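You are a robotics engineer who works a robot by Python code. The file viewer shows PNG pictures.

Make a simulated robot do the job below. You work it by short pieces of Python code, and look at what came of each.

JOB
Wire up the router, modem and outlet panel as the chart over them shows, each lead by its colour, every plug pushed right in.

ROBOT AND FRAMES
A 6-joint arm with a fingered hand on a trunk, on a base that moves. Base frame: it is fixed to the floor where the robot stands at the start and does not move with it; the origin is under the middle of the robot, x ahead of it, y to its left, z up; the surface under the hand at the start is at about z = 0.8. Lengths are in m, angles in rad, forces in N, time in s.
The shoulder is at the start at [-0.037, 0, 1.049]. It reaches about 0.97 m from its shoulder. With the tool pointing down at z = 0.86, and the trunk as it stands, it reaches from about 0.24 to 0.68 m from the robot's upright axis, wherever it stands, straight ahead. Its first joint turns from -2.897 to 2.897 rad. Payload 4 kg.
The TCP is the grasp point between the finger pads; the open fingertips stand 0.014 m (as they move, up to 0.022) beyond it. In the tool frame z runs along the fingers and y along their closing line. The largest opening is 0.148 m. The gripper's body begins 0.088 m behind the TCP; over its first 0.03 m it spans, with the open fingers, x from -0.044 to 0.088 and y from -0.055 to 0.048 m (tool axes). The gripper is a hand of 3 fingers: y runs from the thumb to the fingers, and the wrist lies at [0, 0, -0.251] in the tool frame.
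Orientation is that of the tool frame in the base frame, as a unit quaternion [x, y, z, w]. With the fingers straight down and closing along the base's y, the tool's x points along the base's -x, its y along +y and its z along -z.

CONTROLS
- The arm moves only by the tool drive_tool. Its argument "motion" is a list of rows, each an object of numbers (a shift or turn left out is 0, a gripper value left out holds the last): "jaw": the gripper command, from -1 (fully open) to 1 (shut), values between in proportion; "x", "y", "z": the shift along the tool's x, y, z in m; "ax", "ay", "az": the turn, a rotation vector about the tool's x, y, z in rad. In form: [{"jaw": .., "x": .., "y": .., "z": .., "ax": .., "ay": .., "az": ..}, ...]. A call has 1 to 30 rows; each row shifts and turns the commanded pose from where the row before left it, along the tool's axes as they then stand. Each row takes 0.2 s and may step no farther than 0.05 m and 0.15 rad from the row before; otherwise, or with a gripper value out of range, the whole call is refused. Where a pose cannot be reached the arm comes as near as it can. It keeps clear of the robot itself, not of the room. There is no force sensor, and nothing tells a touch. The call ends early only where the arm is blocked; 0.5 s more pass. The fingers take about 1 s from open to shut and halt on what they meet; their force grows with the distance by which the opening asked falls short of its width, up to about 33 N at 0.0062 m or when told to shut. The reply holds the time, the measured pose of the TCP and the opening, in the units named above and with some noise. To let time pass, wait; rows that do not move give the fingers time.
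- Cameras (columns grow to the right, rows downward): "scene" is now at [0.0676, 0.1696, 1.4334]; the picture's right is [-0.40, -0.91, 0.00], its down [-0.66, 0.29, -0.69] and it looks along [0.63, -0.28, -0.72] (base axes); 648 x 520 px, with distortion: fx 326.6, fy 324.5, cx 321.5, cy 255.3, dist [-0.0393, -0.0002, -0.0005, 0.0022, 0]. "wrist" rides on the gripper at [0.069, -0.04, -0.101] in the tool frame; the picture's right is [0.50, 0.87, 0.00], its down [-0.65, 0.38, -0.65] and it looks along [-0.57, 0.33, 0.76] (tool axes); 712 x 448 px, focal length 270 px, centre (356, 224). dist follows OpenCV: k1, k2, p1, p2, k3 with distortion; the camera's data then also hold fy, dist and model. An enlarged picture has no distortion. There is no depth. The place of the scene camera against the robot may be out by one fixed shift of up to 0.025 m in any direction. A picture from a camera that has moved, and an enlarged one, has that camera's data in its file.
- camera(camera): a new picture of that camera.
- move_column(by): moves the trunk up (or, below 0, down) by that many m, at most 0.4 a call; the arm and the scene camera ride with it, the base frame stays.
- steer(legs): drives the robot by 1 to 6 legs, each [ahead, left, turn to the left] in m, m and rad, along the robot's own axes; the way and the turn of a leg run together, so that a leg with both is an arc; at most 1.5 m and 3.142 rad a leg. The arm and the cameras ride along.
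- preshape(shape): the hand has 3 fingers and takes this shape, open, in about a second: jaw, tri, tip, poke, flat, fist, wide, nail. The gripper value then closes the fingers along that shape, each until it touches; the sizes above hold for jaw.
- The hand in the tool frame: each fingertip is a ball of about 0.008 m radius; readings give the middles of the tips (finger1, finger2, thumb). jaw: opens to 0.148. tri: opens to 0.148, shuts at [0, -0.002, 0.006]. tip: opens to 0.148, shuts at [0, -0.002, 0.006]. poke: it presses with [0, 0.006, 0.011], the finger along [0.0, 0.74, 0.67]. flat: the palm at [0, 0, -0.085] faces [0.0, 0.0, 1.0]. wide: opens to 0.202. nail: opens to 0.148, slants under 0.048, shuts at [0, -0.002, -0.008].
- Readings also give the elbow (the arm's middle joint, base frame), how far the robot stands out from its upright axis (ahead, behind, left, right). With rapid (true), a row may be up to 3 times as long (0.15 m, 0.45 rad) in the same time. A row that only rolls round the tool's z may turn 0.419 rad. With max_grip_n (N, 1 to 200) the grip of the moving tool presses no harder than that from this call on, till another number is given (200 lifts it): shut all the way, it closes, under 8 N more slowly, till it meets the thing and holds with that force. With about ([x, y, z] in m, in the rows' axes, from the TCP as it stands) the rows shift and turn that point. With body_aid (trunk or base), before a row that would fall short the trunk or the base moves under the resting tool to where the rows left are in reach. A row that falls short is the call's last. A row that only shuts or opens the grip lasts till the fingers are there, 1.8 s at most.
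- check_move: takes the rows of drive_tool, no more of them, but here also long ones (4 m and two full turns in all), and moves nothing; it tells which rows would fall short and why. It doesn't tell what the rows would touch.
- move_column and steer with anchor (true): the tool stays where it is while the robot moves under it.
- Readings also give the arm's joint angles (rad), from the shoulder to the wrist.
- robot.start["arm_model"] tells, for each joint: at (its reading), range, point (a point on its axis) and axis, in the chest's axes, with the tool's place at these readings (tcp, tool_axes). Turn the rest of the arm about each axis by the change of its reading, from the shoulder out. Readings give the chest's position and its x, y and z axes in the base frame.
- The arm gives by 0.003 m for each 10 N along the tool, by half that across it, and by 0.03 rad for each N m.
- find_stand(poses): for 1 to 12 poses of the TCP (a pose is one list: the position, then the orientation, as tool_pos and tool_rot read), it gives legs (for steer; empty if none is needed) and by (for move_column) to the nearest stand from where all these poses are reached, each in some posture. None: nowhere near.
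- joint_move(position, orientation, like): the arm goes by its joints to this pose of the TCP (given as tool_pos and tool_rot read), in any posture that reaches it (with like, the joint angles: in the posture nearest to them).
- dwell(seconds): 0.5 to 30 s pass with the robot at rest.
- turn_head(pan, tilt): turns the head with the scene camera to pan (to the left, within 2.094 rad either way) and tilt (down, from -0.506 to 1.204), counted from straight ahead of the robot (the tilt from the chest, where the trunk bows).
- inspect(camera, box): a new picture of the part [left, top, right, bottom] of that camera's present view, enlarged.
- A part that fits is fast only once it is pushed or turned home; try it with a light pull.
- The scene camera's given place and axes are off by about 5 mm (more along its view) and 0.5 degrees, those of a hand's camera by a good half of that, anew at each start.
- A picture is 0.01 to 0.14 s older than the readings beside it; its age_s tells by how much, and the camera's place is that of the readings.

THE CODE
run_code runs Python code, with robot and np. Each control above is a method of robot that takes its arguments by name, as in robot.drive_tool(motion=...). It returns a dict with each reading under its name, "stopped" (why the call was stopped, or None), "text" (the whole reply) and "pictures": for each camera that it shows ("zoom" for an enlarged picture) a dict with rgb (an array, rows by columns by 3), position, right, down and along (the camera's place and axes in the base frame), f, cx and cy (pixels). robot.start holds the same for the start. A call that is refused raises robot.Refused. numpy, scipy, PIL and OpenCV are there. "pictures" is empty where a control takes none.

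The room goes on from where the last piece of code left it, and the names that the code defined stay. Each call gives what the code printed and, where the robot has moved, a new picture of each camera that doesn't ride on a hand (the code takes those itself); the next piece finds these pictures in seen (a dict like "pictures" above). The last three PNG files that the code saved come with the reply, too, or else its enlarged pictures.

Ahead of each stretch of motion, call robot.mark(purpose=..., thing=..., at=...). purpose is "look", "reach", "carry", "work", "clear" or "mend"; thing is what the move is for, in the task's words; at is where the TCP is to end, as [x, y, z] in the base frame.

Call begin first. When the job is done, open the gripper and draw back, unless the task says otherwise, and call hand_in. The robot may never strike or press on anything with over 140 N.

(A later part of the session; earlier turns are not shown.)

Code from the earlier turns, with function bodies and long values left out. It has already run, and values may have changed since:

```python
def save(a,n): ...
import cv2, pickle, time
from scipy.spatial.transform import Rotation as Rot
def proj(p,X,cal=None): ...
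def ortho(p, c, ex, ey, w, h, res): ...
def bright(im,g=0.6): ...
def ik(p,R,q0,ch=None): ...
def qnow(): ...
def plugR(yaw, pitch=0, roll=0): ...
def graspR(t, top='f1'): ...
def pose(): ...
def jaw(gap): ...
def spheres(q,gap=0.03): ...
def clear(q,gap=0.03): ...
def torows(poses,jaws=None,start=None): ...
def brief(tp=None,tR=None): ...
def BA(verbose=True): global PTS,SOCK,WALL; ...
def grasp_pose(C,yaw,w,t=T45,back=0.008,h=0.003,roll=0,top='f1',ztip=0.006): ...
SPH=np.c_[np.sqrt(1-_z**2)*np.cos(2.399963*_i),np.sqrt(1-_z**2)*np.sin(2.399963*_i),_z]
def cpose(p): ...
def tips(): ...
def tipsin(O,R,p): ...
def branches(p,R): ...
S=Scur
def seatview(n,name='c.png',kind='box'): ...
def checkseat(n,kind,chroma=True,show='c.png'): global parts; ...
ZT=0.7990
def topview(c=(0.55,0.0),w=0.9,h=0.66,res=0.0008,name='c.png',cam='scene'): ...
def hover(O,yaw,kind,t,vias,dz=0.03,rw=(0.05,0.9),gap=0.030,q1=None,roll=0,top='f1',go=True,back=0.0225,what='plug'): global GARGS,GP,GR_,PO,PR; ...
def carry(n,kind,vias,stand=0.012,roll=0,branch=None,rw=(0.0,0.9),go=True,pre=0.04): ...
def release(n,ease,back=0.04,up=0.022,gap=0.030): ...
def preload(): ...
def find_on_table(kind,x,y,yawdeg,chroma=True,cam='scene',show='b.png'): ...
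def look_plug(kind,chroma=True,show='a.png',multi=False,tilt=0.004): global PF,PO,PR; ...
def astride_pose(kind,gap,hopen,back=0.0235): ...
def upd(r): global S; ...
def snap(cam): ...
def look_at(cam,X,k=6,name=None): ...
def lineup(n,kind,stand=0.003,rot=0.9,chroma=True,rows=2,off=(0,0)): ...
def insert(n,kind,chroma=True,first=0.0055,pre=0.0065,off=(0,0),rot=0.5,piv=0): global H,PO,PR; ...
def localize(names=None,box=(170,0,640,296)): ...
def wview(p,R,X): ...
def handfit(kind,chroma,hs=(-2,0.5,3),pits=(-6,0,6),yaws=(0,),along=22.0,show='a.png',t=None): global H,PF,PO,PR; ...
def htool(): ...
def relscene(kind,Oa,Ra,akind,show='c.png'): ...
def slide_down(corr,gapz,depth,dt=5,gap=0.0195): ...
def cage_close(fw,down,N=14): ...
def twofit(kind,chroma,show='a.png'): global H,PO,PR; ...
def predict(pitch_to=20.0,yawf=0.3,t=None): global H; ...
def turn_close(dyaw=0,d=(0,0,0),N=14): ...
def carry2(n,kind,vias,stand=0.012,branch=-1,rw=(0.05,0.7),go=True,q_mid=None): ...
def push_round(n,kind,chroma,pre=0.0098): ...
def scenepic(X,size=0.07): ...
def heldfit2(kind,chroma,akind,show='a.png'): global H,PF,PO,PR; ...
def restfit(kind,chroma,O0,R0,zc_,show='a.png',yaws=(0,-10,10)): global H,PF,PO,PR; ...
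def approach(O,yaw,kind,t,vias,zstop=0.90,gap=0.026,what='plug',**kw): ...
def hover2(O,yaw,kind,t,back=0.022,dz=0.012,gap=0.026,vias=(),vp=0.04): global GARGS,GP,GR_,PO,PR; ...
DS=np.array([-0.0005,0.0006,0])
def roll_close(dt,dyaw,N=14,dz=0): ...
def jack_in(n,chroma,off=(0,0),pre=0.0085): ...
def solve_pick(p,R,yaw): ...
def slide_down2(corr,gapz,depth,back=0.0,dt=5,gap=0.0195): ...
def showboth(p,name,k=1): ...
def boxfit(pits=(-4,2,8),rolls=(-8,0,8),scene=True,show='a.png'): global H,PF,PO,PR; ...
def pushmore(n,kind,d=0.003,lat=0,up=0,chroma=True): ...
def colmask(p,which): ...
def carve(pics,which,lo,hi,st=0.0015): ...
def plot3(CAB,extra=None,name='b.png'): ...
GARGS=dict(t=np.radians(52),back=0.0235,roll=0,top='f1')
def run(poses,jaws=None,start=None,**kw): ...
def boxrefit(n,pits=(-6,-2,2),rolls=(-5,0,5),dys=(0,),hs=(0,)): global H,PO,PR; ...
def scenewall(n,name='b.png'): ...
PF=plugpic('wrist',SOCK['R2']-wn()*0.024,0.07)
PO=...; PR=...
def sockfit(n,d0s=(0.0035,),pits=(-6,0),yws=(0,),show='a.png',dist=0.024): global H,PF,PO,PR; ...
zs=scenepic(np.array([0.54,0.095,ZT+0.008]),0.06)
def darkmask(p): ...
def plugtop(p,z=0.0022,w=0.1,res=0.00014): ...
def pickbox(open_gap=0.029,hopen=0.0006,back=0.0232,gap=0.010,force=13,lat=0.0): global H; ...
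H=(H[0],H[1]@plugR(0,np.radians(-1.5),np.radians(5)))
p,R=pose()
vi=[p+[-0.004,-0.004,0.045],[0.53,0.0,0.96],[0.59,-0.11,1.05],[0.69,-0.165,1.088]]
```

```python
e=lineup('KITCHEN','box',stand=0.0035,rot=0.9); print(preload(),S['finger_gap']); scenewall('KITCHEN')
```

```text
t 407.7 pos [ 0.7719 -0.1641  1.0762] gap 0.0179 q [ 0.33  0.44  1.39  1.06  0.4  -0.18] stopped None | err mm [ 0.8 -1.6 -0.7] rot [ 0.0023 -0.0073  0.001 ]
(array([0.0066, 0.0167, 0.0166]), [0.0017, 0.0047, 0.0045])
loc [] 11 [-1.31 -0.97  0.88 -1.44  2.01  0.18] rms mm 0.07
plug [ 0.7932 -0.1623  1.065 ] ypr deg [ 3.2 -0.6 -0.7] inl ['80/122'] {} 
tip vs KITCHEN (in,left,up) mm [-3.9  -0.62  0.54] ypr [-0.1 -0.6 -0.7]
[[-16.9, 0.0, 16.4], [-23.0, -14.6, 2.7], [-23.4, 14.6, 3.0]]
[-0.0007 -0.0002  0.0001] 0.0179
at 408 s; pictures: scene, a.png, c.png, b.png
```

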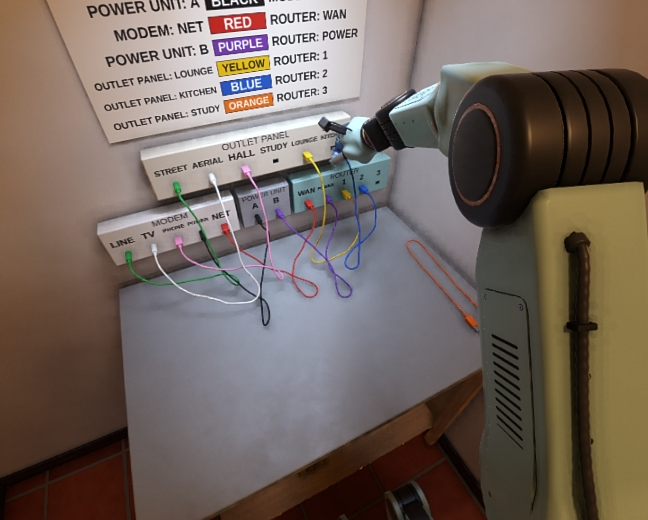

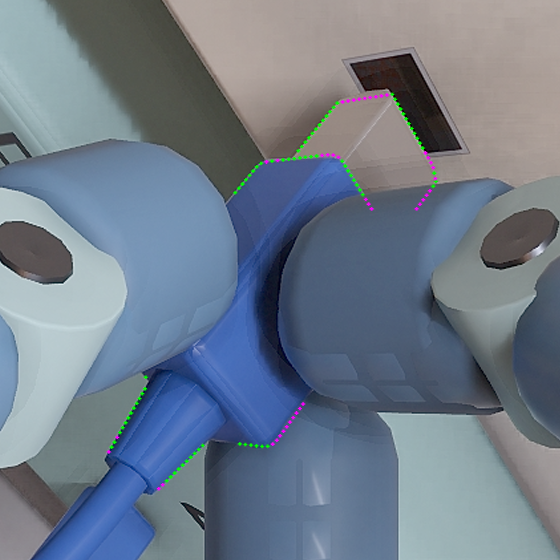

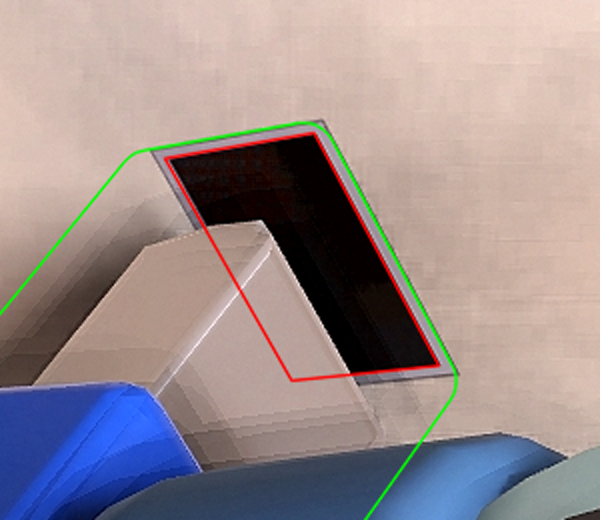

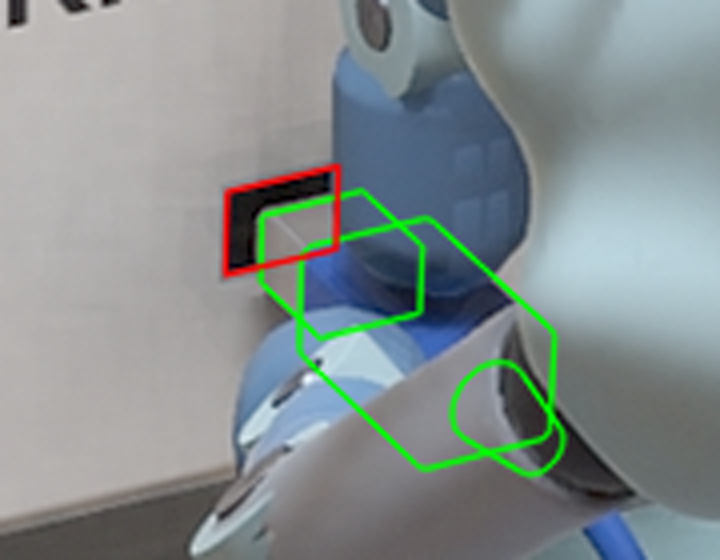

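```python
print(insert('KITCHEN','box',rot=0.7,pre=0.009,off=(0.0002,-0.0002)))
```

```text
t 408.9 pos [ 0.7796 -0.1629  1.076 ] gap 0.0176 q [ 0.33  0.47  1.34  0.98  0.42 -0.09] stopped None | err mm [-0.8 -0.7 -0.3] rot [-0.0022  0.     -0.0006]
(array([0.0059, 0.0153, 0.0166]), [0.0022, 0.0048, 0.0045])
loc [] 12 [ 0.6  -0.9   0.55  0.19  1.04  0.22] rms mm 0.10
plug [ 0.8001 -0.1611  1.0648] ypr deg [0.4 4.9 5.6] inl ['57/85'] {} 
tip vs KITCHEN (in,left,up) mm [ 2.94 -0.48 -0.9 ] ypr [-3.   4.9  5.6]
t 409.8 pos [ 0.7917 -0.1629  1.0785] gap 0.0181 q [ 0.32  0.51  1.27  0.92  0.43 -0.02] stopped None | err mm [-4.3 -1.   2.5] rot [ 0.0054  0.0015 -0.0022]
(array([0.0006, 0.0153, 0.0147]), [-0.0019, 0.0048, 0.0051]) preload [ 0.0046  0.0004 -0.0021]
loc [] 6 [-0.76  0.18  0.23  0.19  1.88  0.13] rms mm 0.14
front face mm [-0.19  0.01  0.14] ypr [-0.1  1.9  0.1] score 36
[-0.0002  0.      0.0001]
at 410 s; pictures: scene, a.png, c.png, b.png
```

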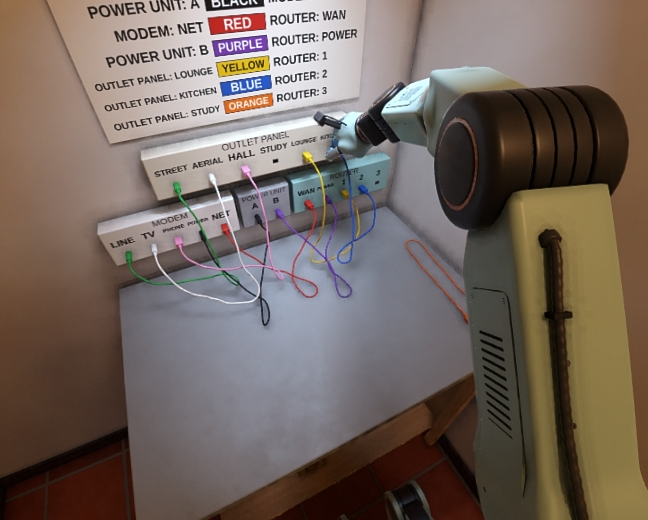

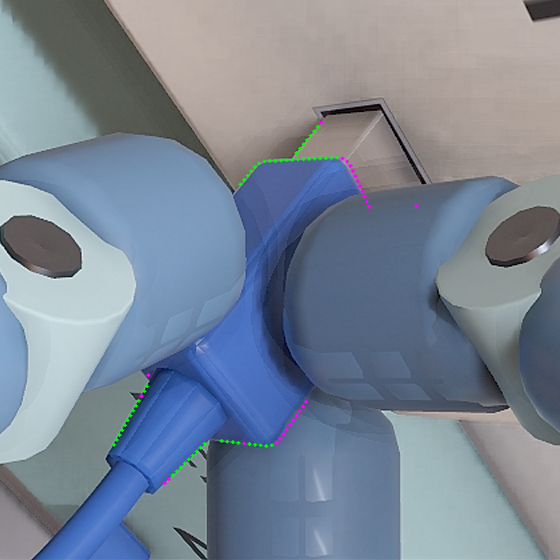

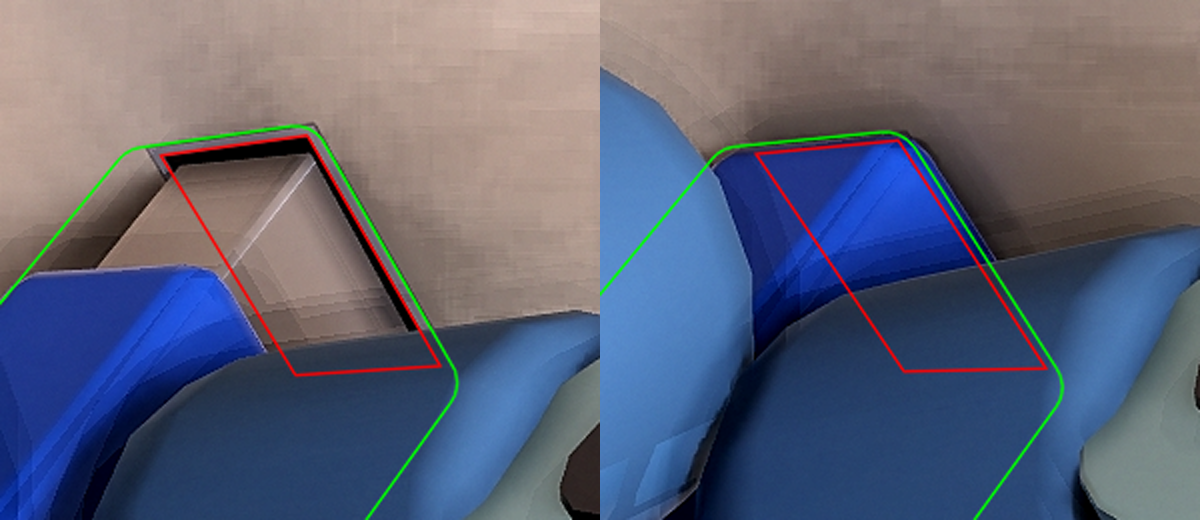

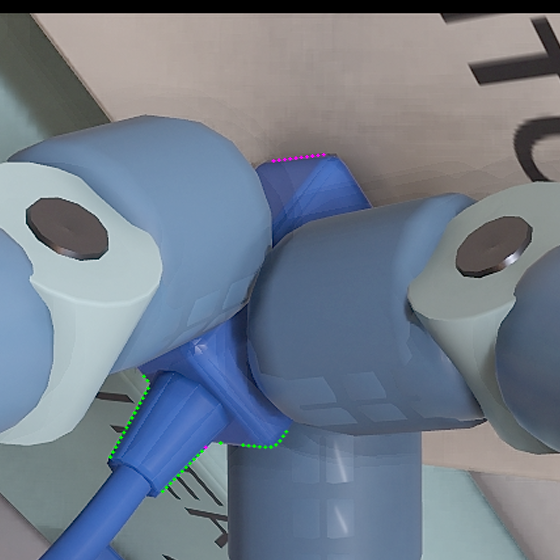

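```python
pushmore('KITCHEN','box',0.0022,0.0002,-0.001)
```

```text
(array([0.0006, 0.0153, 0.0147]), [-0.0019, 0.0048, 0.0051]) preload [ 0.0062  0.0005 -0.0026]
loc [] 7 [ 0.24 -0.53  1.47 -0.41  1.58  0.16] rms mm 0.14
front face mm [-0.31  0.02  0.16] ypr [-0.4  2.1  0.4] score 40
at 411 s; pictures: scene, c.png, b.png
```

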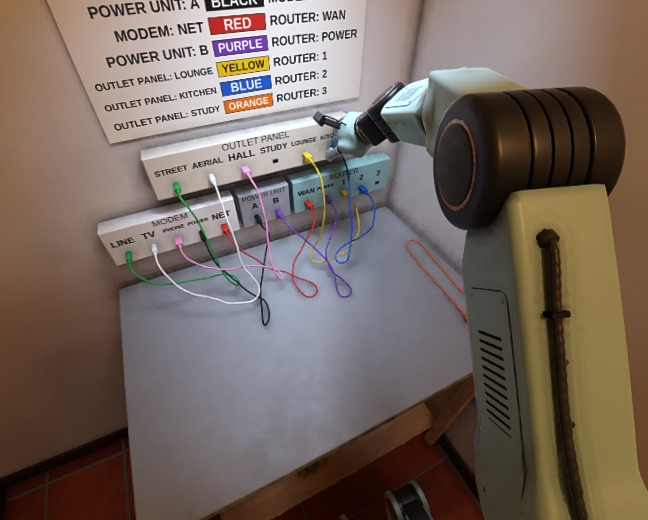

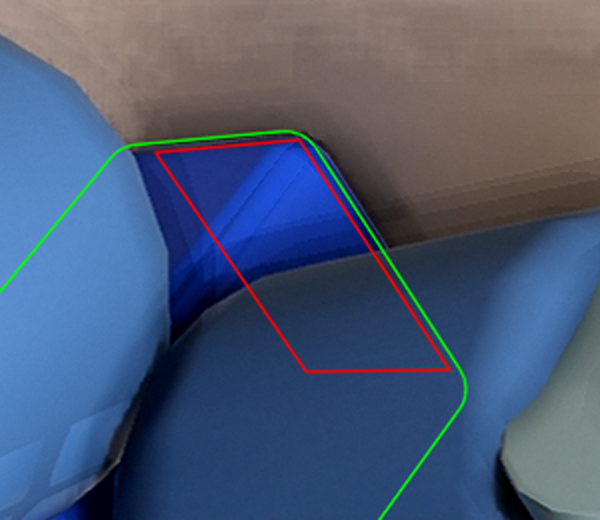

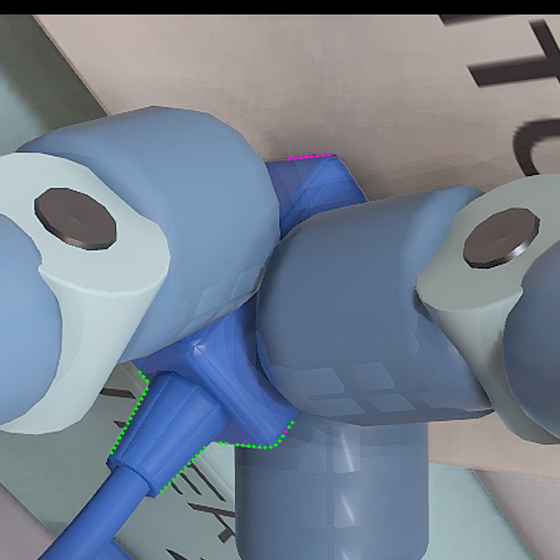

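```python
release('KITCHEN',0.008,gap=0.025); checkseat('KITCHEN','box',True); seatview('KITCHEN','a.png','box'); save(bright(snap('wrist')['rgb']),'b.png')
```

```text
t 413.4 pos [ 0.7505 -0.1637  1.0988] gap 0.0249 q [ 0.35  0.38  1.44  1.04  0.43 -0.15] stopped None
(array([0.02  , 0.0194, 0.0204]), [0.0058, 0.0062, 0.0056])
loc [] 16 [ 0.05 -0.29  1.71  0.37  1.62  0.37] rms mm 0.10
plug [ 0.8095 -0.1607  1.0649] ypr deg [ 3.3 -0.6 -0.1] inl ['129/146'] {} 
SEAT KITCHEN front face (in,left,up) mm [-0.39  0.05  0.3 ]
at 413 s; pictures: scene, c.png, a.png, b.png
```

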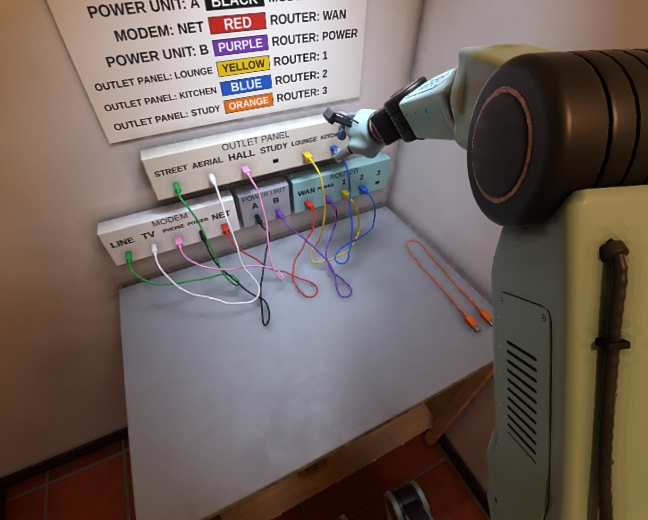

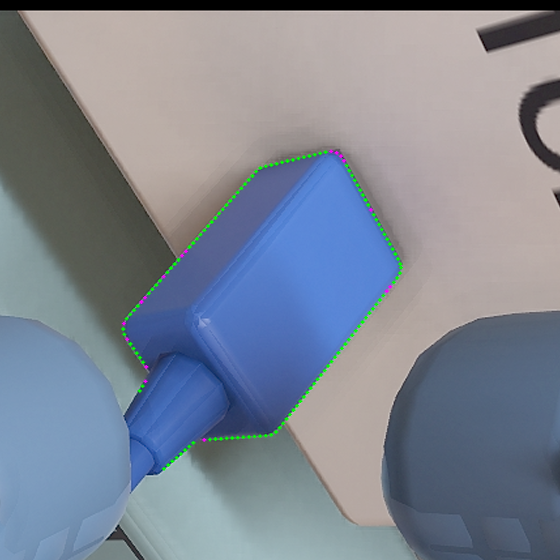

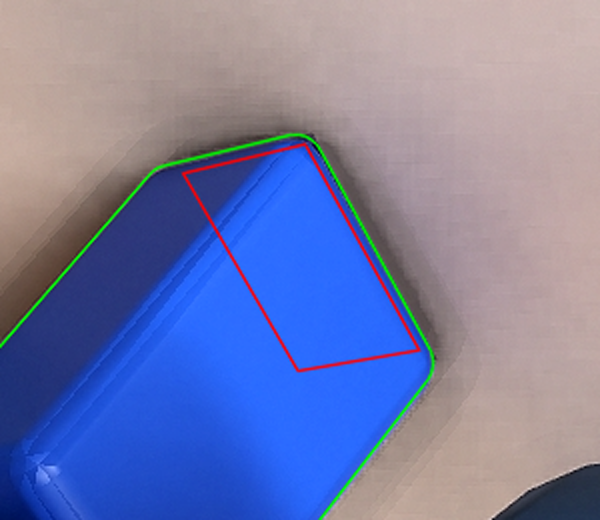

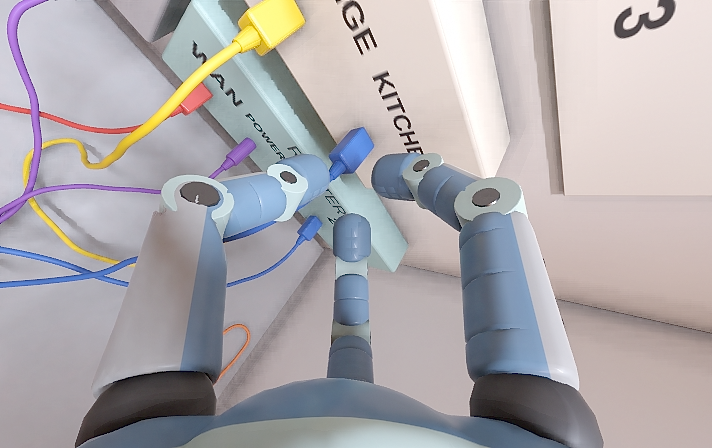

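```python
THING='orange lead'
OO1,yO1=find_on_table('box',0.368,-0.322,180,True,show='c.png'); OO1=OO1+DS; yO1=yO1%(2*np.pi)-2*np.pi; print(OO1,np.degrees(yO1))
for dy in (0,8,15,22):
    p_,R_=grasp_pose(OO1,yO1+np.radians(dy),0.0156,t=np.radians(52),back=0.022); Bq=branches(p_,R_); c_=clear(Bq[0],0.029)
    print(dy,np.round(Bq,2).tolist(),{k:(round(float(v[0]),3),v[1]) for k,v in c_.items() if k in('right',)},[ (n,round(float(((X-[WALL[0],0,0])@plugR(WALL[4]))[1]+0.392-r),3)) for n,X,r in spheres(Bq[0],0.029) if n in('cam','wrist','fore')])
topview((0.5,-0.3),0.3,0.45,0.0005,name='b.png'); print(WALL)
zs=look_at('scene',pose()[0]+pose()[1]@[0.078,-0.045,-0.113],6); im=bright(zs['rgb']).copy()
for n,X,r in spheres(qnow(),0.025):
    if n in('cam','palm','wrist'): h=cv2.convexHull(proj(zs,X+SPH*r).astype(np.float32)); cv2.polylines(im,[np.round(h*8).astype(np.int32)],True,(255,255,0),1,cv2.LINE_AA,3)
save(im,'a.png')
```

```text
plug [ 0.3649 -0.3211  0.8052] ypr deg [178.5  -0.   -0. ] inl ['107/160'] {} 
[ 0.3644 -0.3205  0.8052] -181.45444224449446
0 [[0.52, 1.01, 1.08, -0.32, 1.71, -2.52]] {'right': (-0.014, 'cam')} [('cam', -0.014), ('wrist', 0.014), ('fore', 0.052), ('fore', 0.085), ('fore', 0.129)]
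8 [[0.48, 0.96, 1.18, 2.75, -1.62, 0.57], [0.48, 0.96, 1.18, -0.39, 1.62, -2.57]] {'right': (-0.003, 'cam')} [('cam', -0.003), ('wrist', 0.045), ('fore', 0.08), ('fore', 0.109), ('fore', 0.149)]
15 [[0.44, 0.92, 1.27, 2.68, -1.55, 0.54], [0.44, 0.92, 1.27, -0.46, 1.55, -2.6]] {'right': (0.008, 'cam')} [('cam', 0.008), ('wrist', 0.071), ('fore', 0.103), ('fore', 0.131), ('fore', 0.167)]
22 [[0.41, 0.88, 1.36, 2.61, -1.47, 0.52], [0.41, 0.88, 1.36, -0.53, 1.47, -2.62]] {'right': (0.02, 'cam')} [('cam', 0.02), ('wrist', 0.097), ('fore', 0.127), ('fore', 0.151), ('fore', 0.184)]
[0.8003 0.8006 0.9249 1.0646 0.0584 0.7987]
at 413 s; pictures: c.png, b.png, a.png
```

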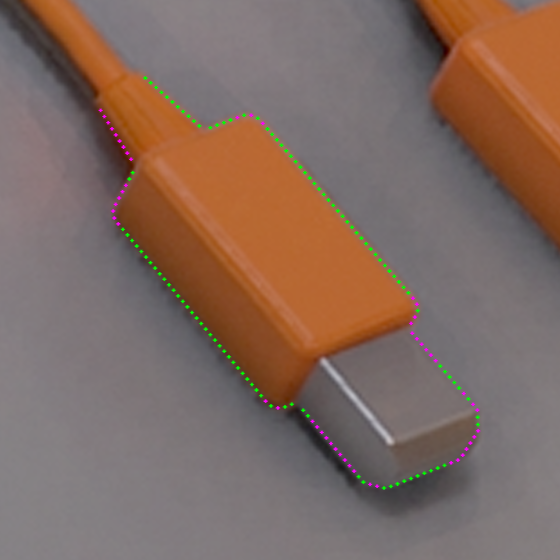

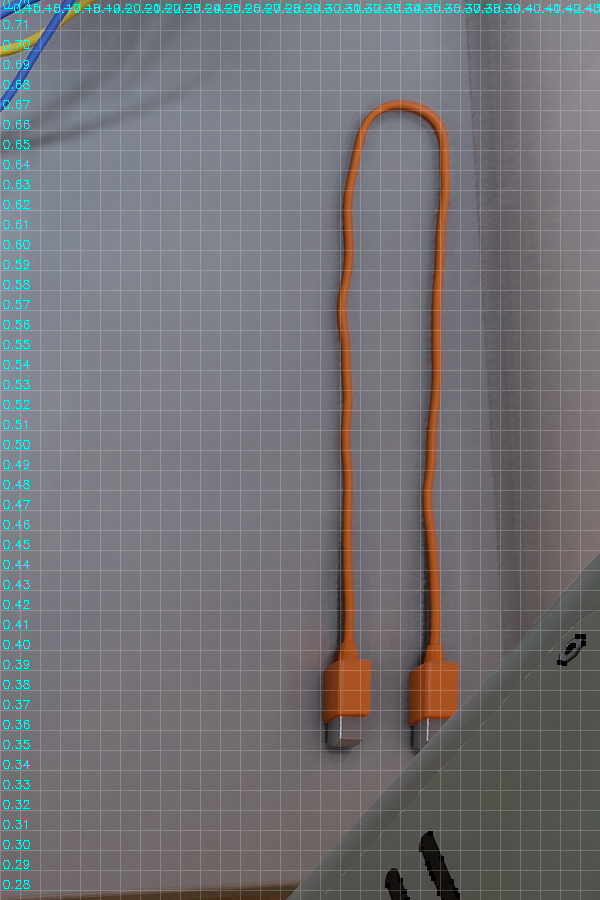

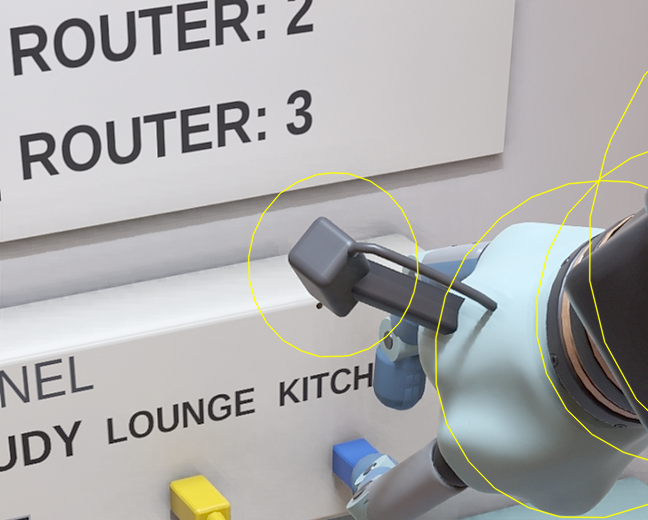

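```python
BR=-1; yh=yO1+np.radians(11); Rh=plugR(yh); c_=OO1-plugR(yO1)[:,0]*0.023; Oh=c_+Rh[:,0]*0.023-Rh[:,1]*0.0025
vi=[[0.66,-0.165,1.09],[0.52,-0.20,1.03],[0.41,-0.275,0.93]]
ps=hover(Oh,yh,'box',52,vi,dz=0.012,gap=0.029,back=0.023,rw=(0.08,0.88),what='plug farther from the wall',go=False); q=qnow()
for a,b in ps[::2]:
    q,_=ik(a,b,q); print(np.round(a,3),np.round(b[:,2],2),'cam',np.round(a+b@[0.078,-0.045,-0.113],2),'wr',np.round(a-b[:,2]*0.251,2),np.round(q,2))
print(len(ps),robot.check_move(motion=torows(ps)[:30])['text'])
```

```text
rows 26 maxdq 0.73 ikerr 0.0000 limit 0.14 q_end [ 0.47  0.93  1.22  2.72 -1.61  0.55] {'table': (0.012, 'tip', 25), 'wall': (0.093, 'tip', 0), 'right': (0.0, 'cam', 25), 'low': (0.111, 'tip', 0), 'up': (0.048, 'tip', 0)}
[ 0.735 -0.164  1.098] [ 0.8   0.05 -0.6 ] cam [ 0.67 -0.09  1.2 ] wr [ 0.53 -0.18  1.25] [ 0.36  0.34  1.49  1.02  0.43 -0.13]
[ 0.675 -0.165  1.092] [ 0.79 -0.03 -0.61] cam [ 0.62 -0.09  1.2 ] wr [ 0.48 -0.16  1.25] [ 0.36  0.19  1.74  1.11  0.32 -0.09]
[ 0.627 -0.168  1.082] [ 0.78 -0.17 -0.61] cam [ 0.59 -0.09  1.2 ] wr [ 0.43 -0.12  1.23] [0.32 0.08 1.94 1.26 0.11 0.  ]
[ 0.586 -0.178  1.066] [ 0.72 -0.33 -0.62] cam [ 0.57 -0.1   1.19] wr [ 0.41 -0.1   1.22] [ 0.26  0.02  2.06  1.52 -0.1  -0.01]
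[ 0.549 -0.189  1.047] [ 0.61 -0.47 -0.64] cam [ 0.55 -0.12  1.17] wr [ 0.4  -0.07  1.21] [ 0.2  -0.    2.12  1.67 -0.32  0.1 ]
[ 0.518 -0.201  1.029] [ 0.45 -0.58 -0.68] cam [ 0.54 -0.14  1.16] wr [ 0.4  -0.05  1.2 ] [ 0.15  0.03  2.12  1.84 -0.53  0.18]
[ 0.49  -0.214  1.01 ] [ 0.26 -0.66 -0.7 ] cam [ 0.53 -0.17  1.14] wr [ 0.43 -0.05  1.19] [ 0.12  0.09  2.07  2.   -0.74  0.25]
[ 0.465 -0.229  0.991] [ 0.04 -0.69 -0.72] cam [ 0.52 -0.2   1.12] wr [ 0.45 -0.06  1.17] [ 0.13  0.18  1.99  2.15 -0.92  0.31]
[ 0.442 -0.244  0.97 ] [-0.19 -0.67 -0.72] cam [ 0.51 -0.23  1.1 ] wr [ 0.49 -0.08  1.15] [ 0.17  0.29  1.87  2.29 -1.09  0.37]
[ 0.423 -0.261  0.949] [-0.4  -0.58 -0.71] cam [ 0.5  -0.27  1.07] wr [ 0.52 -0.11  1.13] [ 0.23  0.42  1.74  2.42 -1.24  0.42]
[ 0.408 -0.278  0.926] [-0.57 -0.44 -0.69] cam [ 0.49 -0.31  1.04] wr [ 0.55 -0.17  1.1 ] [ 0.31  0.56  1.58  2.54 -1.4   0.47]
[ 0.394 -0.302  0.899] [-0.7  -0.25 -0.66] cam [ 0.47 -0.36  1.01] wr [ 0.57 -0.24  1.07] [ 0.41  0.71  1.39  2.66 -1.54  0.52]
[ 0.386 -0.319  0.847] [-0.77 -0.13 -0.63] cam [ 0.46 -0.38  0.95] wr [ 0.58 -0.28  1.  ] [ 0.47  0.89  1.24  2.72 -1.61  0.55]
26 every row is in reach
fingertips at the last pose, as now bent (base frame): [[0.369, -0.323, 0.843], [0.384, -0.303, 0.82], [0.39, -0.337, 0.82]]
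at 413 s; pictures: scene
```

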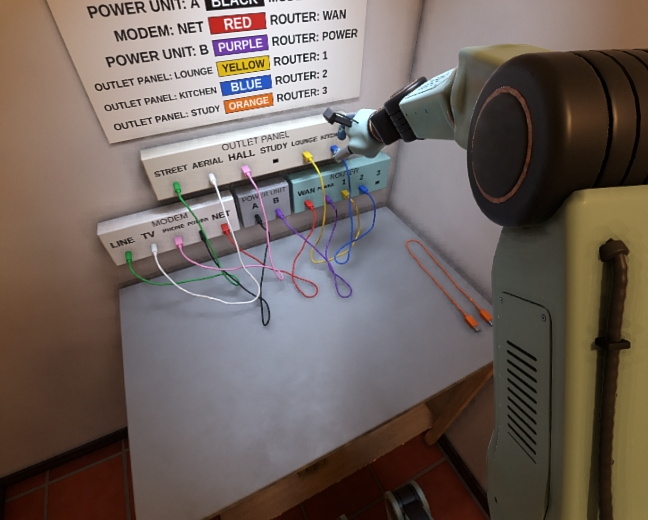

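```python
import io,contextlib
def maxdq(ps):
    q=qnow(); m=0
    for a,b in ps: q1,_=ik(a,b,q); m=max(m,np.abs(q1-q).max()); q=q1
    return m
opts=[]
for r0 in (0.04,0.06,0.08,0.10,0.12):
    with contextlib.redirect_stdout(io.StringIO()): ps=hover(Oh,yh,'box',52,vi,dz=0.012,gap=0.029,back=0.023,rw=(r0,0.88),go=False)
    if ps: opts.append((round(maxdq(ps),2),r0,len(ps)))
print(opts); r0=min(opts)[1]
ps=hover(Oh,yh,'box',52,vi,dz=0.012,gap=0.029,back=0.023,rw=(r0,0.88),what='plug farther from the wall')
PO,PR=OO1.copy(),plugR(yO1); look_plug('box',True,multi=True); print(PO,np.degrees(np.arctan2(PR[1,0],PR[0,0])),tips(),preload()); save(bright(snap('wrist')['rgb']),'b.png')
look_at('scene',pose()[0]+pose()[1]@[0.06,-0.035,-0.08],4,'c.png');
```

```text
[(np.float64(0.29), 0.04, 26), (np.float64(0.48), 0.06, 26), (np.float64(0.73), 0.08, 26), (np.float64(0.3), 0.1, 26), (np.float64(0.27), 0.12, 27)]
rows 27 maxdq 0.27 ikerr 0.0000 limit 0.14 q_end [ 0.47  0.93  1.22  2.72 -1.61  0.55] {'table': (0.012, 'tip', 26), 'wall': (0.093, 'tip', 0), 'right': (0.0, 'cam', 26), 'low': (0.111, 'tip', 0), 'up': (0.048, 'tip', 0)}
t 419.3 pos [ 0.3864 -0.3185  0.8308] gap 0.0291 q [ 0.47  0.93  1.22  2.71 -1.61  0.55] stopped None | err mm [ 0.3  0.2 -0.3] rot [-0.0017  0.0012  0.0012]
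reading-cam base [-0.   0.6 -0.4] tool [-0.6  0.4  0.1] rot [ 1.5 -0.9  0.1]
plug [ 0.3644 -0.3201  0.8053] ypr deg [178.6  -0.    0. ] inl ['114/168'] {} 
[[-4.3, 2.5, 40.1], [-20.6, -20.2, 13.5], [-28.2, 17.1, 13.1]]
[ 0.3644 -0.3201  0.8053] 178.57598934737794 (array([0.0224, 0.0217, 0.0226]), [0.0056, 0.0058, 0.0059]) [-0.0011 -0.0012  0.0005]
at 419 s; pictures: scene, a.png, b.png
```

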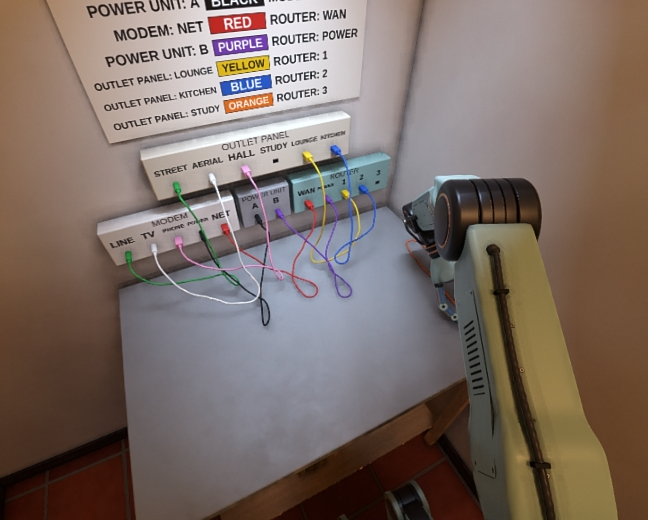

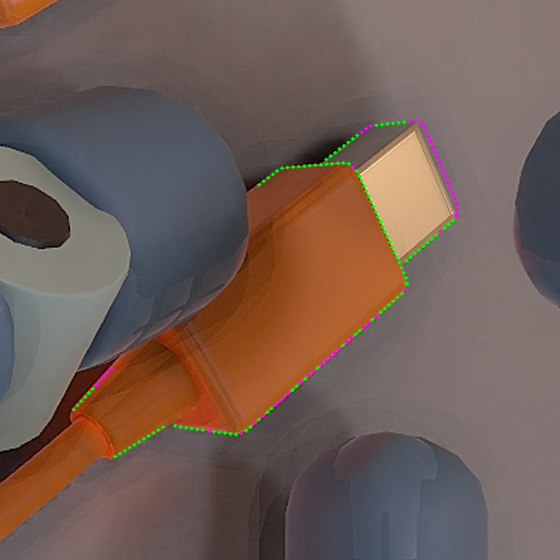

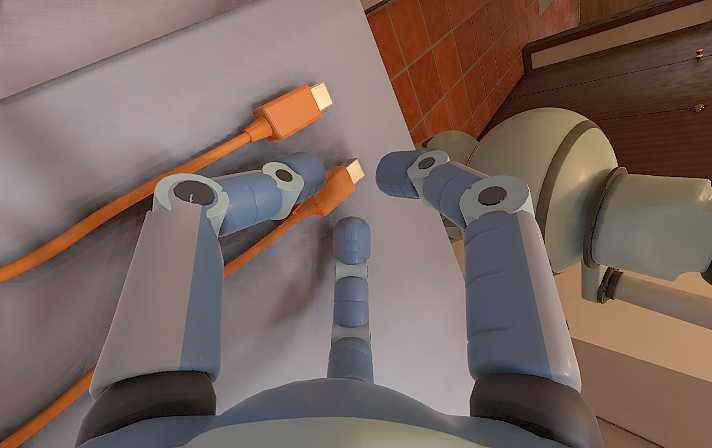

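```python
cp,cR=cpose(PF); Tm=tipsin(PO,PR,PF)[1:].mean(0); a_,l_=PR[:,0],PR[:,1]
d1=a_*(-22.3-Tm[0])*0.001+l_*(-1.3-Tm[1])*0.001; dz=(1.8-Tm[2])*0.001
ps=[(cp+d1+[0,0,dz+0.006],cR),(cp+d1+[0,0,dz+0.0012],cR),(cp+d1-l_*0.0037+[0,0,dz-0.0008],cR)]
upd(robot.drive_tool(motion=torows(ps,start=(cp,cR))+[{'jaw':jaw(0.010)},{}],max_grip_n=13)); brief(*ps[-1]); print(tips(),preload())
handfit('box',True,hs=(0,3,6),pits=(-4,3),yaws=(0,-6,-11),along=22.0); print(PO,np.round(Rot.from_matrix(PR).as_euler('ZYX',degrees=True),1),htool()); save(bright(snap('wrist')['rgb']),'b.png')
```

```text
t 421.0 pos [ 0.385  -0.3166  0.8202] gap 0.0177 q [ 0.46  0.94  1.23  2.72 -1.59  0.56] stopped None | err mm [ 0.6 -1.   1.3] rot [ 0.0007 -0.0017  0.0027]
(array([0.0108, 0.0148, 0.0153]), [0.0019, 0.0046, 0.0053]) [ 0.0002 -0.0001 -0.0022]
plug [ 0.3627 -0.3186  0.8077] ypr deg [-173.3    6.9   -6.1] inl ['66/110'] {} 
tips in plug [[-16.0, -0.7, 18.6], [-21.5, -13.7, 1.5], [-22.9, 13.6, 3.0]] in-hand ypr [-3.   7.  -6.3]
[ 0.3627 -0.3186  0.8077] [-173.3    6.9   -6.1] [-21.53   0.16   1.34]
at 421 s; pictures: scene, a.png, b.png
```

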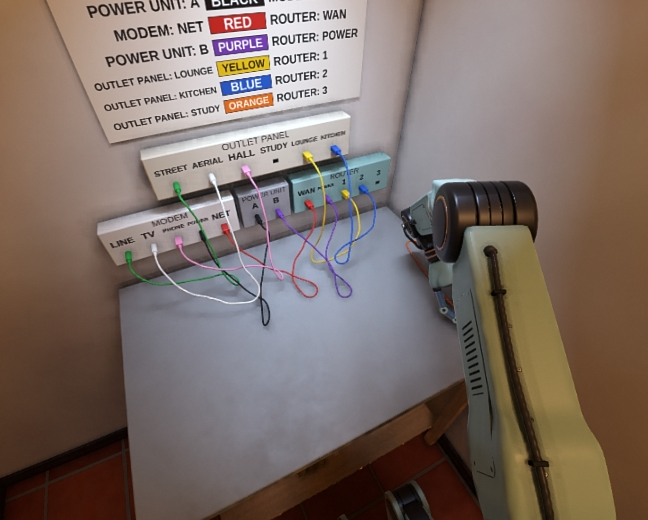

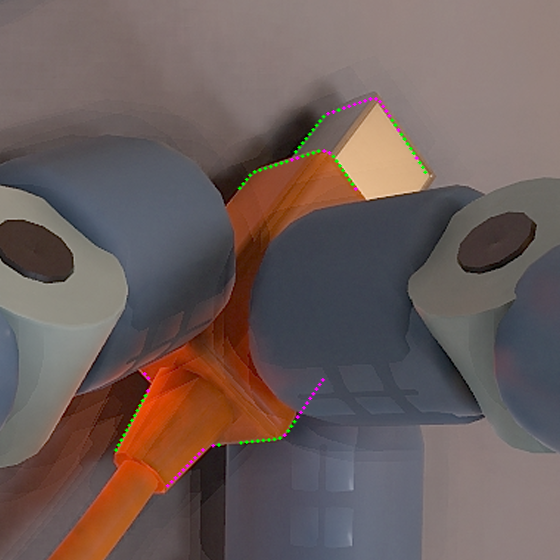

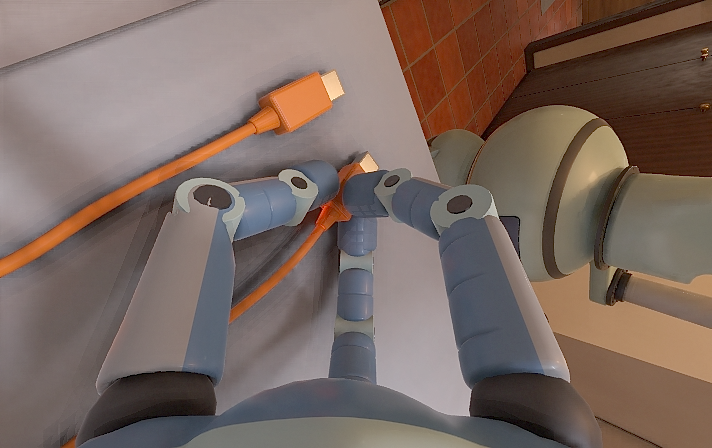

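```python
Rp=graspR(GARGS['t']).T; c=H[0]-H[1][:,0]*0.022; Rn=Rp@plugR(np.radians(-1.5),np.radians(2),0); H=(c+Rn[:,0]*0.022,Rn)
p,R=pose(); vi=[p+[0.0,0.012,0.045],[0.42,-0.15,0.98],[0.495,0.04,1.08],[0.57,0.115,1.10],[0.655,0.03,1.095]]
opts=[]
for r1 in (0.84,0.86,0.88,0.90,0.92):
    with contextlib.redirect_stdout(io.StringIO()): ps=carry('STUDY','box',vi,stand=0.012,branch=1,rw=(0.03,r1),pre=0.04,go=False)
    opts.append((round(maxdq(ps),2),r1,len(ps)))
print(opts); r1=min(opts)[1]
ps=carry('STUDY','box',vi,stand=0.012,branch=1,rw=(0.03,r1),pre=0.04,go=False); q=qnow()
for a,b in ps:
    q,_=ik(a,b,q); print(np.round(a,3),np.round(b[:,2],2),'cam',np.round(a+b@[0.078,-0.045,-0.113],2),'wr',np.round(a-b[:,2]*0.251,2),np.round(q,2))
print(robot.check_move(motion=torows(ps)[:30])['text'])
```

```text
[(np.float64(0.13), 0.84, 30), (np.float64(0.13), 0.86, 30), (np.float64(0.13), 0.88, 29), (np.float64(0.13), 0.9, 29), (np.float64(0.14), 0.92, 29)]
rows 30 maxdq 0.13 ikerr 0.0000 limit 0.15 q_end [0.06 0.33 1.57 0.78 0.17 0.2 ] {'table': (0.019, 'tip', 0), 'wall': (0.07, 'tip', 29), 'right': (0.006, 'cam', 0), 'low': (0.076, 'tip', 29), 'up': (0.025, 'tip', 29)}
[ 0.385 -0.314  0.835] [-0.77 -0.14 -0.62] cam [ 0.46 -0.38  0.94] wr [ 0.58 -0.28  0.99] [ 0.46  0.9   1.25  2.72 -1.59  0.56]
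[ 0.385 -0.306  0.861] [-0.75 -0.21 -0.63] cam [ 0.46 -0.36  0.97] wr [ 0.57 -0.25  1.02] [ 0.43  0.81  1.35  2.67 -1.55  0.55]
[ 0.386 -0.292  0.885] [-0.7  -0.32 -0.63] cam [ 0.47 -0.34  1.  ] wr [ 0.56 -0.21  1.04] [ 0.37  0.71  1.48  2.6  -1.49  0.54]
[ 0.39  -0.273  0.903] [-0.65 -0.42 -0.64] cam [ 0.48 -0.31  1.01] wr [ 0.55 -0.17  1.06] [ 0.31  0.62  1.59  2.54 -1.43  0.53]
[ 0.394 -0.254  0.917] [-0.58 -0.51 -0.64] cam [ 0.48 -0.27  1.03] wr [ 0.54 -0.13  1.08] [ 0.24  0.54  1.68  2.48 -1.38  0.52]
[ 0.398 -0.234  0.93 ] [-0.49 -0.58 -0.65] cam [ 0.49 -0.24  1.04] wr [ 0.52 -0.09  1.09] [ 0.18  0.46  1.77  2.43 -1.33  0.51]
[ 0.403 -0.214  0.942] [-0.4  -0.64 -0.66] cam [ 0.49 -0.21  1.06] wr [ 0.5  -0.05  1.11] [ 0.11  0.39  1.86  2.37 -1.27  0.49]
[ 0.408 -0.195  0.953] [-0.3  -0.68 -0.67] cam [ 0.49 -0.18  1.07] wr [ 0.48 -0.02  1.12] [ 0.05  0.32  1.94  2.31 -1.22  0.48]
[ 0.413 -0.177  0.964] [-0.19 -0.71 -0.67] cam [ 0.49 -0.15  1.08] wr [0.46 0.   1.13] [-0.01  0.25  2.01  2.26 -1.17  0.47]
[ 0.417 -0.159  0.974] [-0.07 -0.73 -0.68] cam [ 0.49 -0.12  1.1 ] wr [0.44 0.02 1.15] [-0.06  0.18  2.08  2.2  -1.12  0.46]
[ 0.422 -0.142  0.985] [ 0.04 -0.72 -0.69] cam [ 0.49 -0.1   1.11] wr [0.41 0.04 1.16] [-0.11  0.11  2.15  2.13 -1.06  0.45]
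[ 0.427 -0.125  0.996] [ 0.16 -0.7  -0.69] cam [ 0.48 -0.08  1.12] wr [0.39 0.05 1.17] [-0.15  0.04  2.21  2.07 -1.    0.44]
[ 0.433 -0.107  1.006] [ 0.27 -0.67 -0.69] cam [ 0.47 -0.05  1.13] wr [0.36 0.06 1.18] [-0.19 -0.02  2.26  2.   -0.94  0.43]
[ 0.439 -0.088  1.017] [ 0.38 -0.62 -0.68] cam [ 0.47 -0.03  1.15] wr [0.34 0.07 1.19] [-0.23 -0.09  2.31  1.93 -0.88  0.41]
[ 0.445 -0.068  1.029] [ 0.48 -0.56 -0.67] cam [ 0.46 -0.01  1.16] wr [0.32 0.07 1.2 ] [-0.26 -0.14  2.35  1.86 -0.81  0.4 ]
[ 0.453 -0.048  1.04 ] [ 0.57 -0.49 -0.66] cam [0.46 0.01 1.17] wr [0.31 0.07 1.2 ] [-0.28 -0.19  2.38  1.78 -0.74  0.39]
[ 0.461 -0.027  1.051] [ 0.65 -0.41 -0.64] cam [0.45 0.04 1.18] wr [0.3  0.08 1.21] [-0.3  -0.23  2.4   1.7  -0.67  0.37]
[ 0.471 -0.005  1.062] [ 0.72 -0.32 -0.62] cam [0.45 0.06 1.19] wr [0.29 0.08 1.22] [-0.31 -0.26  2.41  1.62 -0.59  0.35]
[0.482 0.018 1.072] [ 0.77 -0.23 -0.6 ] cam [0.45 0.08 1.2 ] wr [0.29 0.08 1.22] [-0.31 -0.27  2.41  1.53 -0.51  0.34]
[0.495 0.04  1.08 ] [ 0.8  -0.14 -0.58] cam [0.46 0.1  1.21] wr [0.29 0.07 1.23] [-0.31 -0.27  2.39  1.43 -0.42  0.32]
[0.511 0.064 1.087] [ 0.82 -0.05 -0.57] cam [0.46 0.12 1.21] wr [0.3  0.08 1.23] [-0.3  -0.25  2.35  1.33 -0.33  0.3 ]
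[0.531 0.089 1.094] [ 0.83  0.04 -0.56] cam [0.47 0.14 1.22] wr [0.32 0.08 1.24] [-0.29 -0.21  2.29  1.23 -0.24  0.28]
[0.555 0.11  1.099] [ 0.82  0.12 -0.56] cam [0.49 0.16 1.22] wr [0.35 0.08 1.24] [-0.27 -0.15  2.21  1.13 -0.14  0.26]
[0.587 0.108 1.1  ] [ 0.8   0.16 -0.58] cam [0.52 0.16 1.21] wr [0.39 0.07 1.24] [-0.2  -0.08  2.1   1.   -0.02  0.24]
[0.617 0.076 1.098] [ 0.79  0.15 -0.6 ] cam [0.55 0.14 1.21] wr [0.42 0.04 1.25] [-0.11 -0.02  2.01  0.89  0.07  0.22]
[0.644 0.041 1.096] [ 0.78  0.13 -0.62] cam [0.57 0.11 1.2 ] wr [0.45 0.01 1.25] [-0.03  0.04  1.92  0.82  0.14  0.2 ]
[0.675 0.01  1.092] [ 0.78  0.09 -0.62] cam [0.61 0.08 1.2 ] wr [ 0.48 -0.01  1.25] [0.03 0.12 1.82 0.78 0.17 0.2 ]
[ 0.709 -0.015  1.084] [ 0.79  0.06 -0.61] cam [0.64 0.06 1.19] wr [ 0.51 -0.03  1.24] [0.07 0.21 1.72 0.78 0.17 0.2 ]
[ 0.739 -0.015  1.078] [ 0.8   0.06 -0.6 ] cam [0.67 0.06 1.18] wr [ 0.54 -0.03  1.23] [0.06 0.29 1.62 0.78 0.17 0.2 ]
[ 0.754 -0.014  1.075] [ 0.81  0.07 -0.59] cam [0.68 0.06 1.18] wr [ 0.55 -0.03  1.22] [0.06 0.33 1.57 0.78 0.17 0.2 ]
every row is in reach
fingertips at the last pose, as now bent (base frame): [[0.757, -0.015, 1.077], [0.757, -0.029, 1.067], [0.753, -0.002, 1.064]]
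at 421 s; pictures: scene
```

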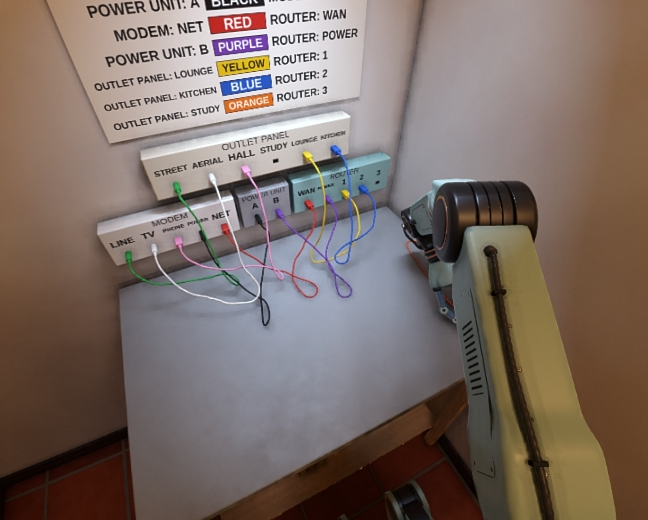

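```python
vi=[p+[0.0,0.012,0.045],[0.445,-0.16,0.955],[0.545,0.03,1.03],[0.605,0.125,1.07],[0.668,0.035,1.09]]
opts=[]
for r1 in (0.84,0.86,0.88,0.90,0.92):
    with contextlib.redirect_stdout(io.StringIO()): ps=carry('STUDY','box',vi,stand=0.012,branch=1,rw=(0.03,r1),pre=0.04,go=False)
    opts.append((round(maxdq(ps),2),r1,len(ps)))
print(opts); r1=min(o for o in opts if o[2]<=30)[1]
ps=carry('STUDY','box',vi,stand=0.012,branch=1,rw=(0.03,r1),pre=0.04,go=False); q=qnow(); qs=[]
for a,b in ps: q,_=ik(a,b,q); qs.append(q)
print(np.round(np.min(qs,0),2),np.round(np.max(qs,0),2)); assert np.min(qs,0)[1]>-0.1
ps=carry('STUDY','box',vi,stand=0.012,branch=1,rw=(0.03,r1),pre=0.04)
localize(); handfit('box',True,hs=(1,4),pits=(-8,-2,4,10),along=22.0); boxrefit('STUDY',pits=(np.degrees(np.arcsin(-PR[2,0]))+np.array([-3,0,3])),rolls=(-5,0,5)); save(bright(snap('wrist')['rgb']),'b.png'); print(preload(),S['finger_gap'])
```

```text
[(np.float64(0.12), 0.84, 30), (np.float64(0.13), 0.86, 29), (np.float64(0.12), 0.88, 29), (np.float64(0.12), 0.9, 29), (np.float64(0.12), 0.92, 29)]
rows 30 maxdq 0.12 ikerr 0.0000 limit 0.15 q_end [0.06 0.33 1.57 0.78 0.17 0.2 ] {'table': (0.019, 'tip', 0), 'wall': (0.07, 'tip', 29), 'right': (0.006, 'cam', 0), 'low': (0.076, 'tip', 29), 'up': (0.025, 'tip', 29)}
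[-0.26 -0.05  1.25  0.78 -1.59  0.2 ] [0.46 0.9  2.27 2.72 0.17 0.56]
rows 30 maxdq 0.12 ikerr 0.0000 limit 0.15 q_end [0.06 0.33 1.57 0.78 0.17 0.2 ] {'table': (0.019, 'tip', 0), 'wall': (0.07, 'tip', 29), 'right': (0.006, 'cam', 0), 'low': (0.076, 'tip', 29), 'up': (0.025, 'tip', 29)}
t 427.7 pos [ 0.7534 -0.015   1.0742] gap 0.0177 q [0.06 0.33 1.57 0.76 0.18 0.22] stopped None | err mm [-0.8 -1.3 -0.8] rot [ 0.0046  0.0035 -0.0051]
reading-cam base [-0.7 -1.9 -1.3] tool [-2.2  0.8  0.1] rot [ 0.2 -1.1  1.8]
(array([0.0028, 0.0154, 0.0149]), [-0.0012, 0.0051, 0.0048])
loc ['STUDY'] 23 [-0.07  0.07 -0.38 -0.14  0.56 -0.38] rms mm 0.10
plug [ 0.776  -0.0124  1.0616] ypr deg [1.2 1.3 2.1] inl ['86/121'] {} 
tips in plug [[-21.8, 0.5, 16.0], [-21.4, -13.7, 4.8], [-23.2, 13.2, 4.1]] in-hand ypr [-3.2  3.   1.8]
74 tip vs STUDY (in,left,up) mm [-12.32  -0.26  -3.41] ypr [-2.1  1.5  1.7]
74 tip vs STUDY (in,left,up) mm [-12.37  -0.22  -3.3 ] ypr [-2.1  1.4  2.1]
74 tip vs STUDY (in,left,up) mm [-12.39  -0.2   -3.27] ypr [-2.1  1.4  2.2]
73 tip vs STUDY (in,left,up) mm [-12.33  -0.26  -3.36] ypr [-2.1  1.4  1.7]
plug [ 0.776  -0.0124  1.0616] ypr deg [1.2 1.3 2. ] inl ['87/121'] {} 
[[-21.8, 0.5, 16.0], [-21.4, -13.7, 4.8], [-23.2, 13.2, 4.1]]
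tip vs STUDY (in,left,up) mm [-12.36  -0.23  -3.3 ] ypr [-2.1  1.3  2. ]
[ 0.0004 -0.0003 -0.0018] 0.0177
at 429 s; pictures: scene, a.png, b.png
```

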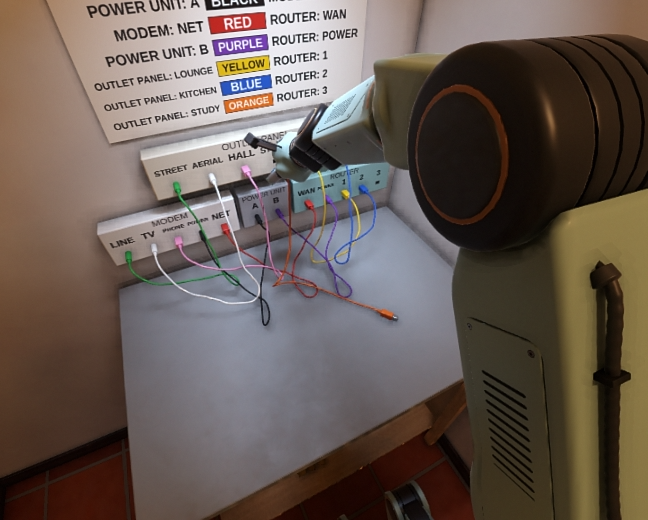

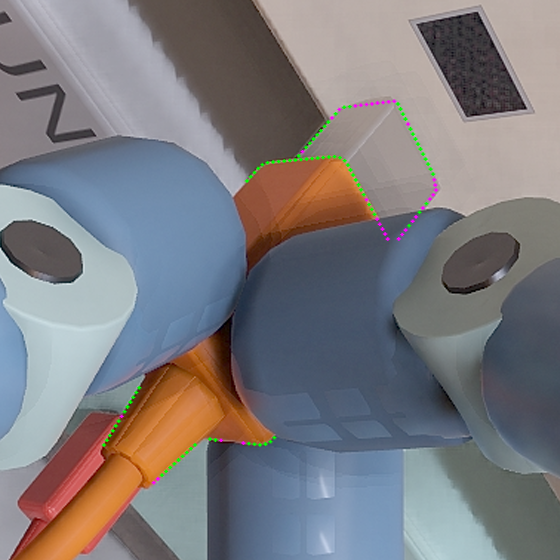

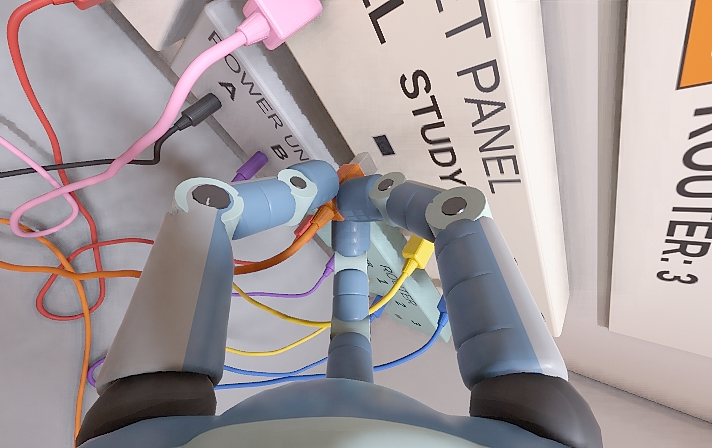

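```python
e=lineup('STUDY','box',stand=0.0035,rot=0.9,off=(0,0.0003)); print(preload(),S['finger_gap'])
```

```text
t 429.4 pos [ 0.7623 -0.0153  1.076 ] gap 0.0172 q [0.07 0.34 1.55 0.9  0.17 0.04] stopped None | err mm [-0.2 -2.2 -1.9] rot [-0.0015 -0.0049  0.0046]
(array([0.0018, 0.015 , 0.0149]), [-0.0007, 0.0046, 0.0048])
loc [] 23 [ 1.01 -0.67  0.87  1.    0.88 -0.05] rms mm 0.10
plug [ 0.7853 -0.0128  1.0638] ypr deg [ 3.2  0.1 -0.8] inl ['77/112'] {} 
tip vs STUDY (in,left,up) mm [-3.06 -0.68 -0.82] ypr [-0.1  0.1 -0.8]
[[-21.9, 1.7, 14.6], [-22.1, -13.2, 4.1], [-23.0, 13.0, 4.1]]
[ 0.0004 -0.0005 -0.0002] 0.0172
at 429 s; pictures: scene, a.png, c.png
```

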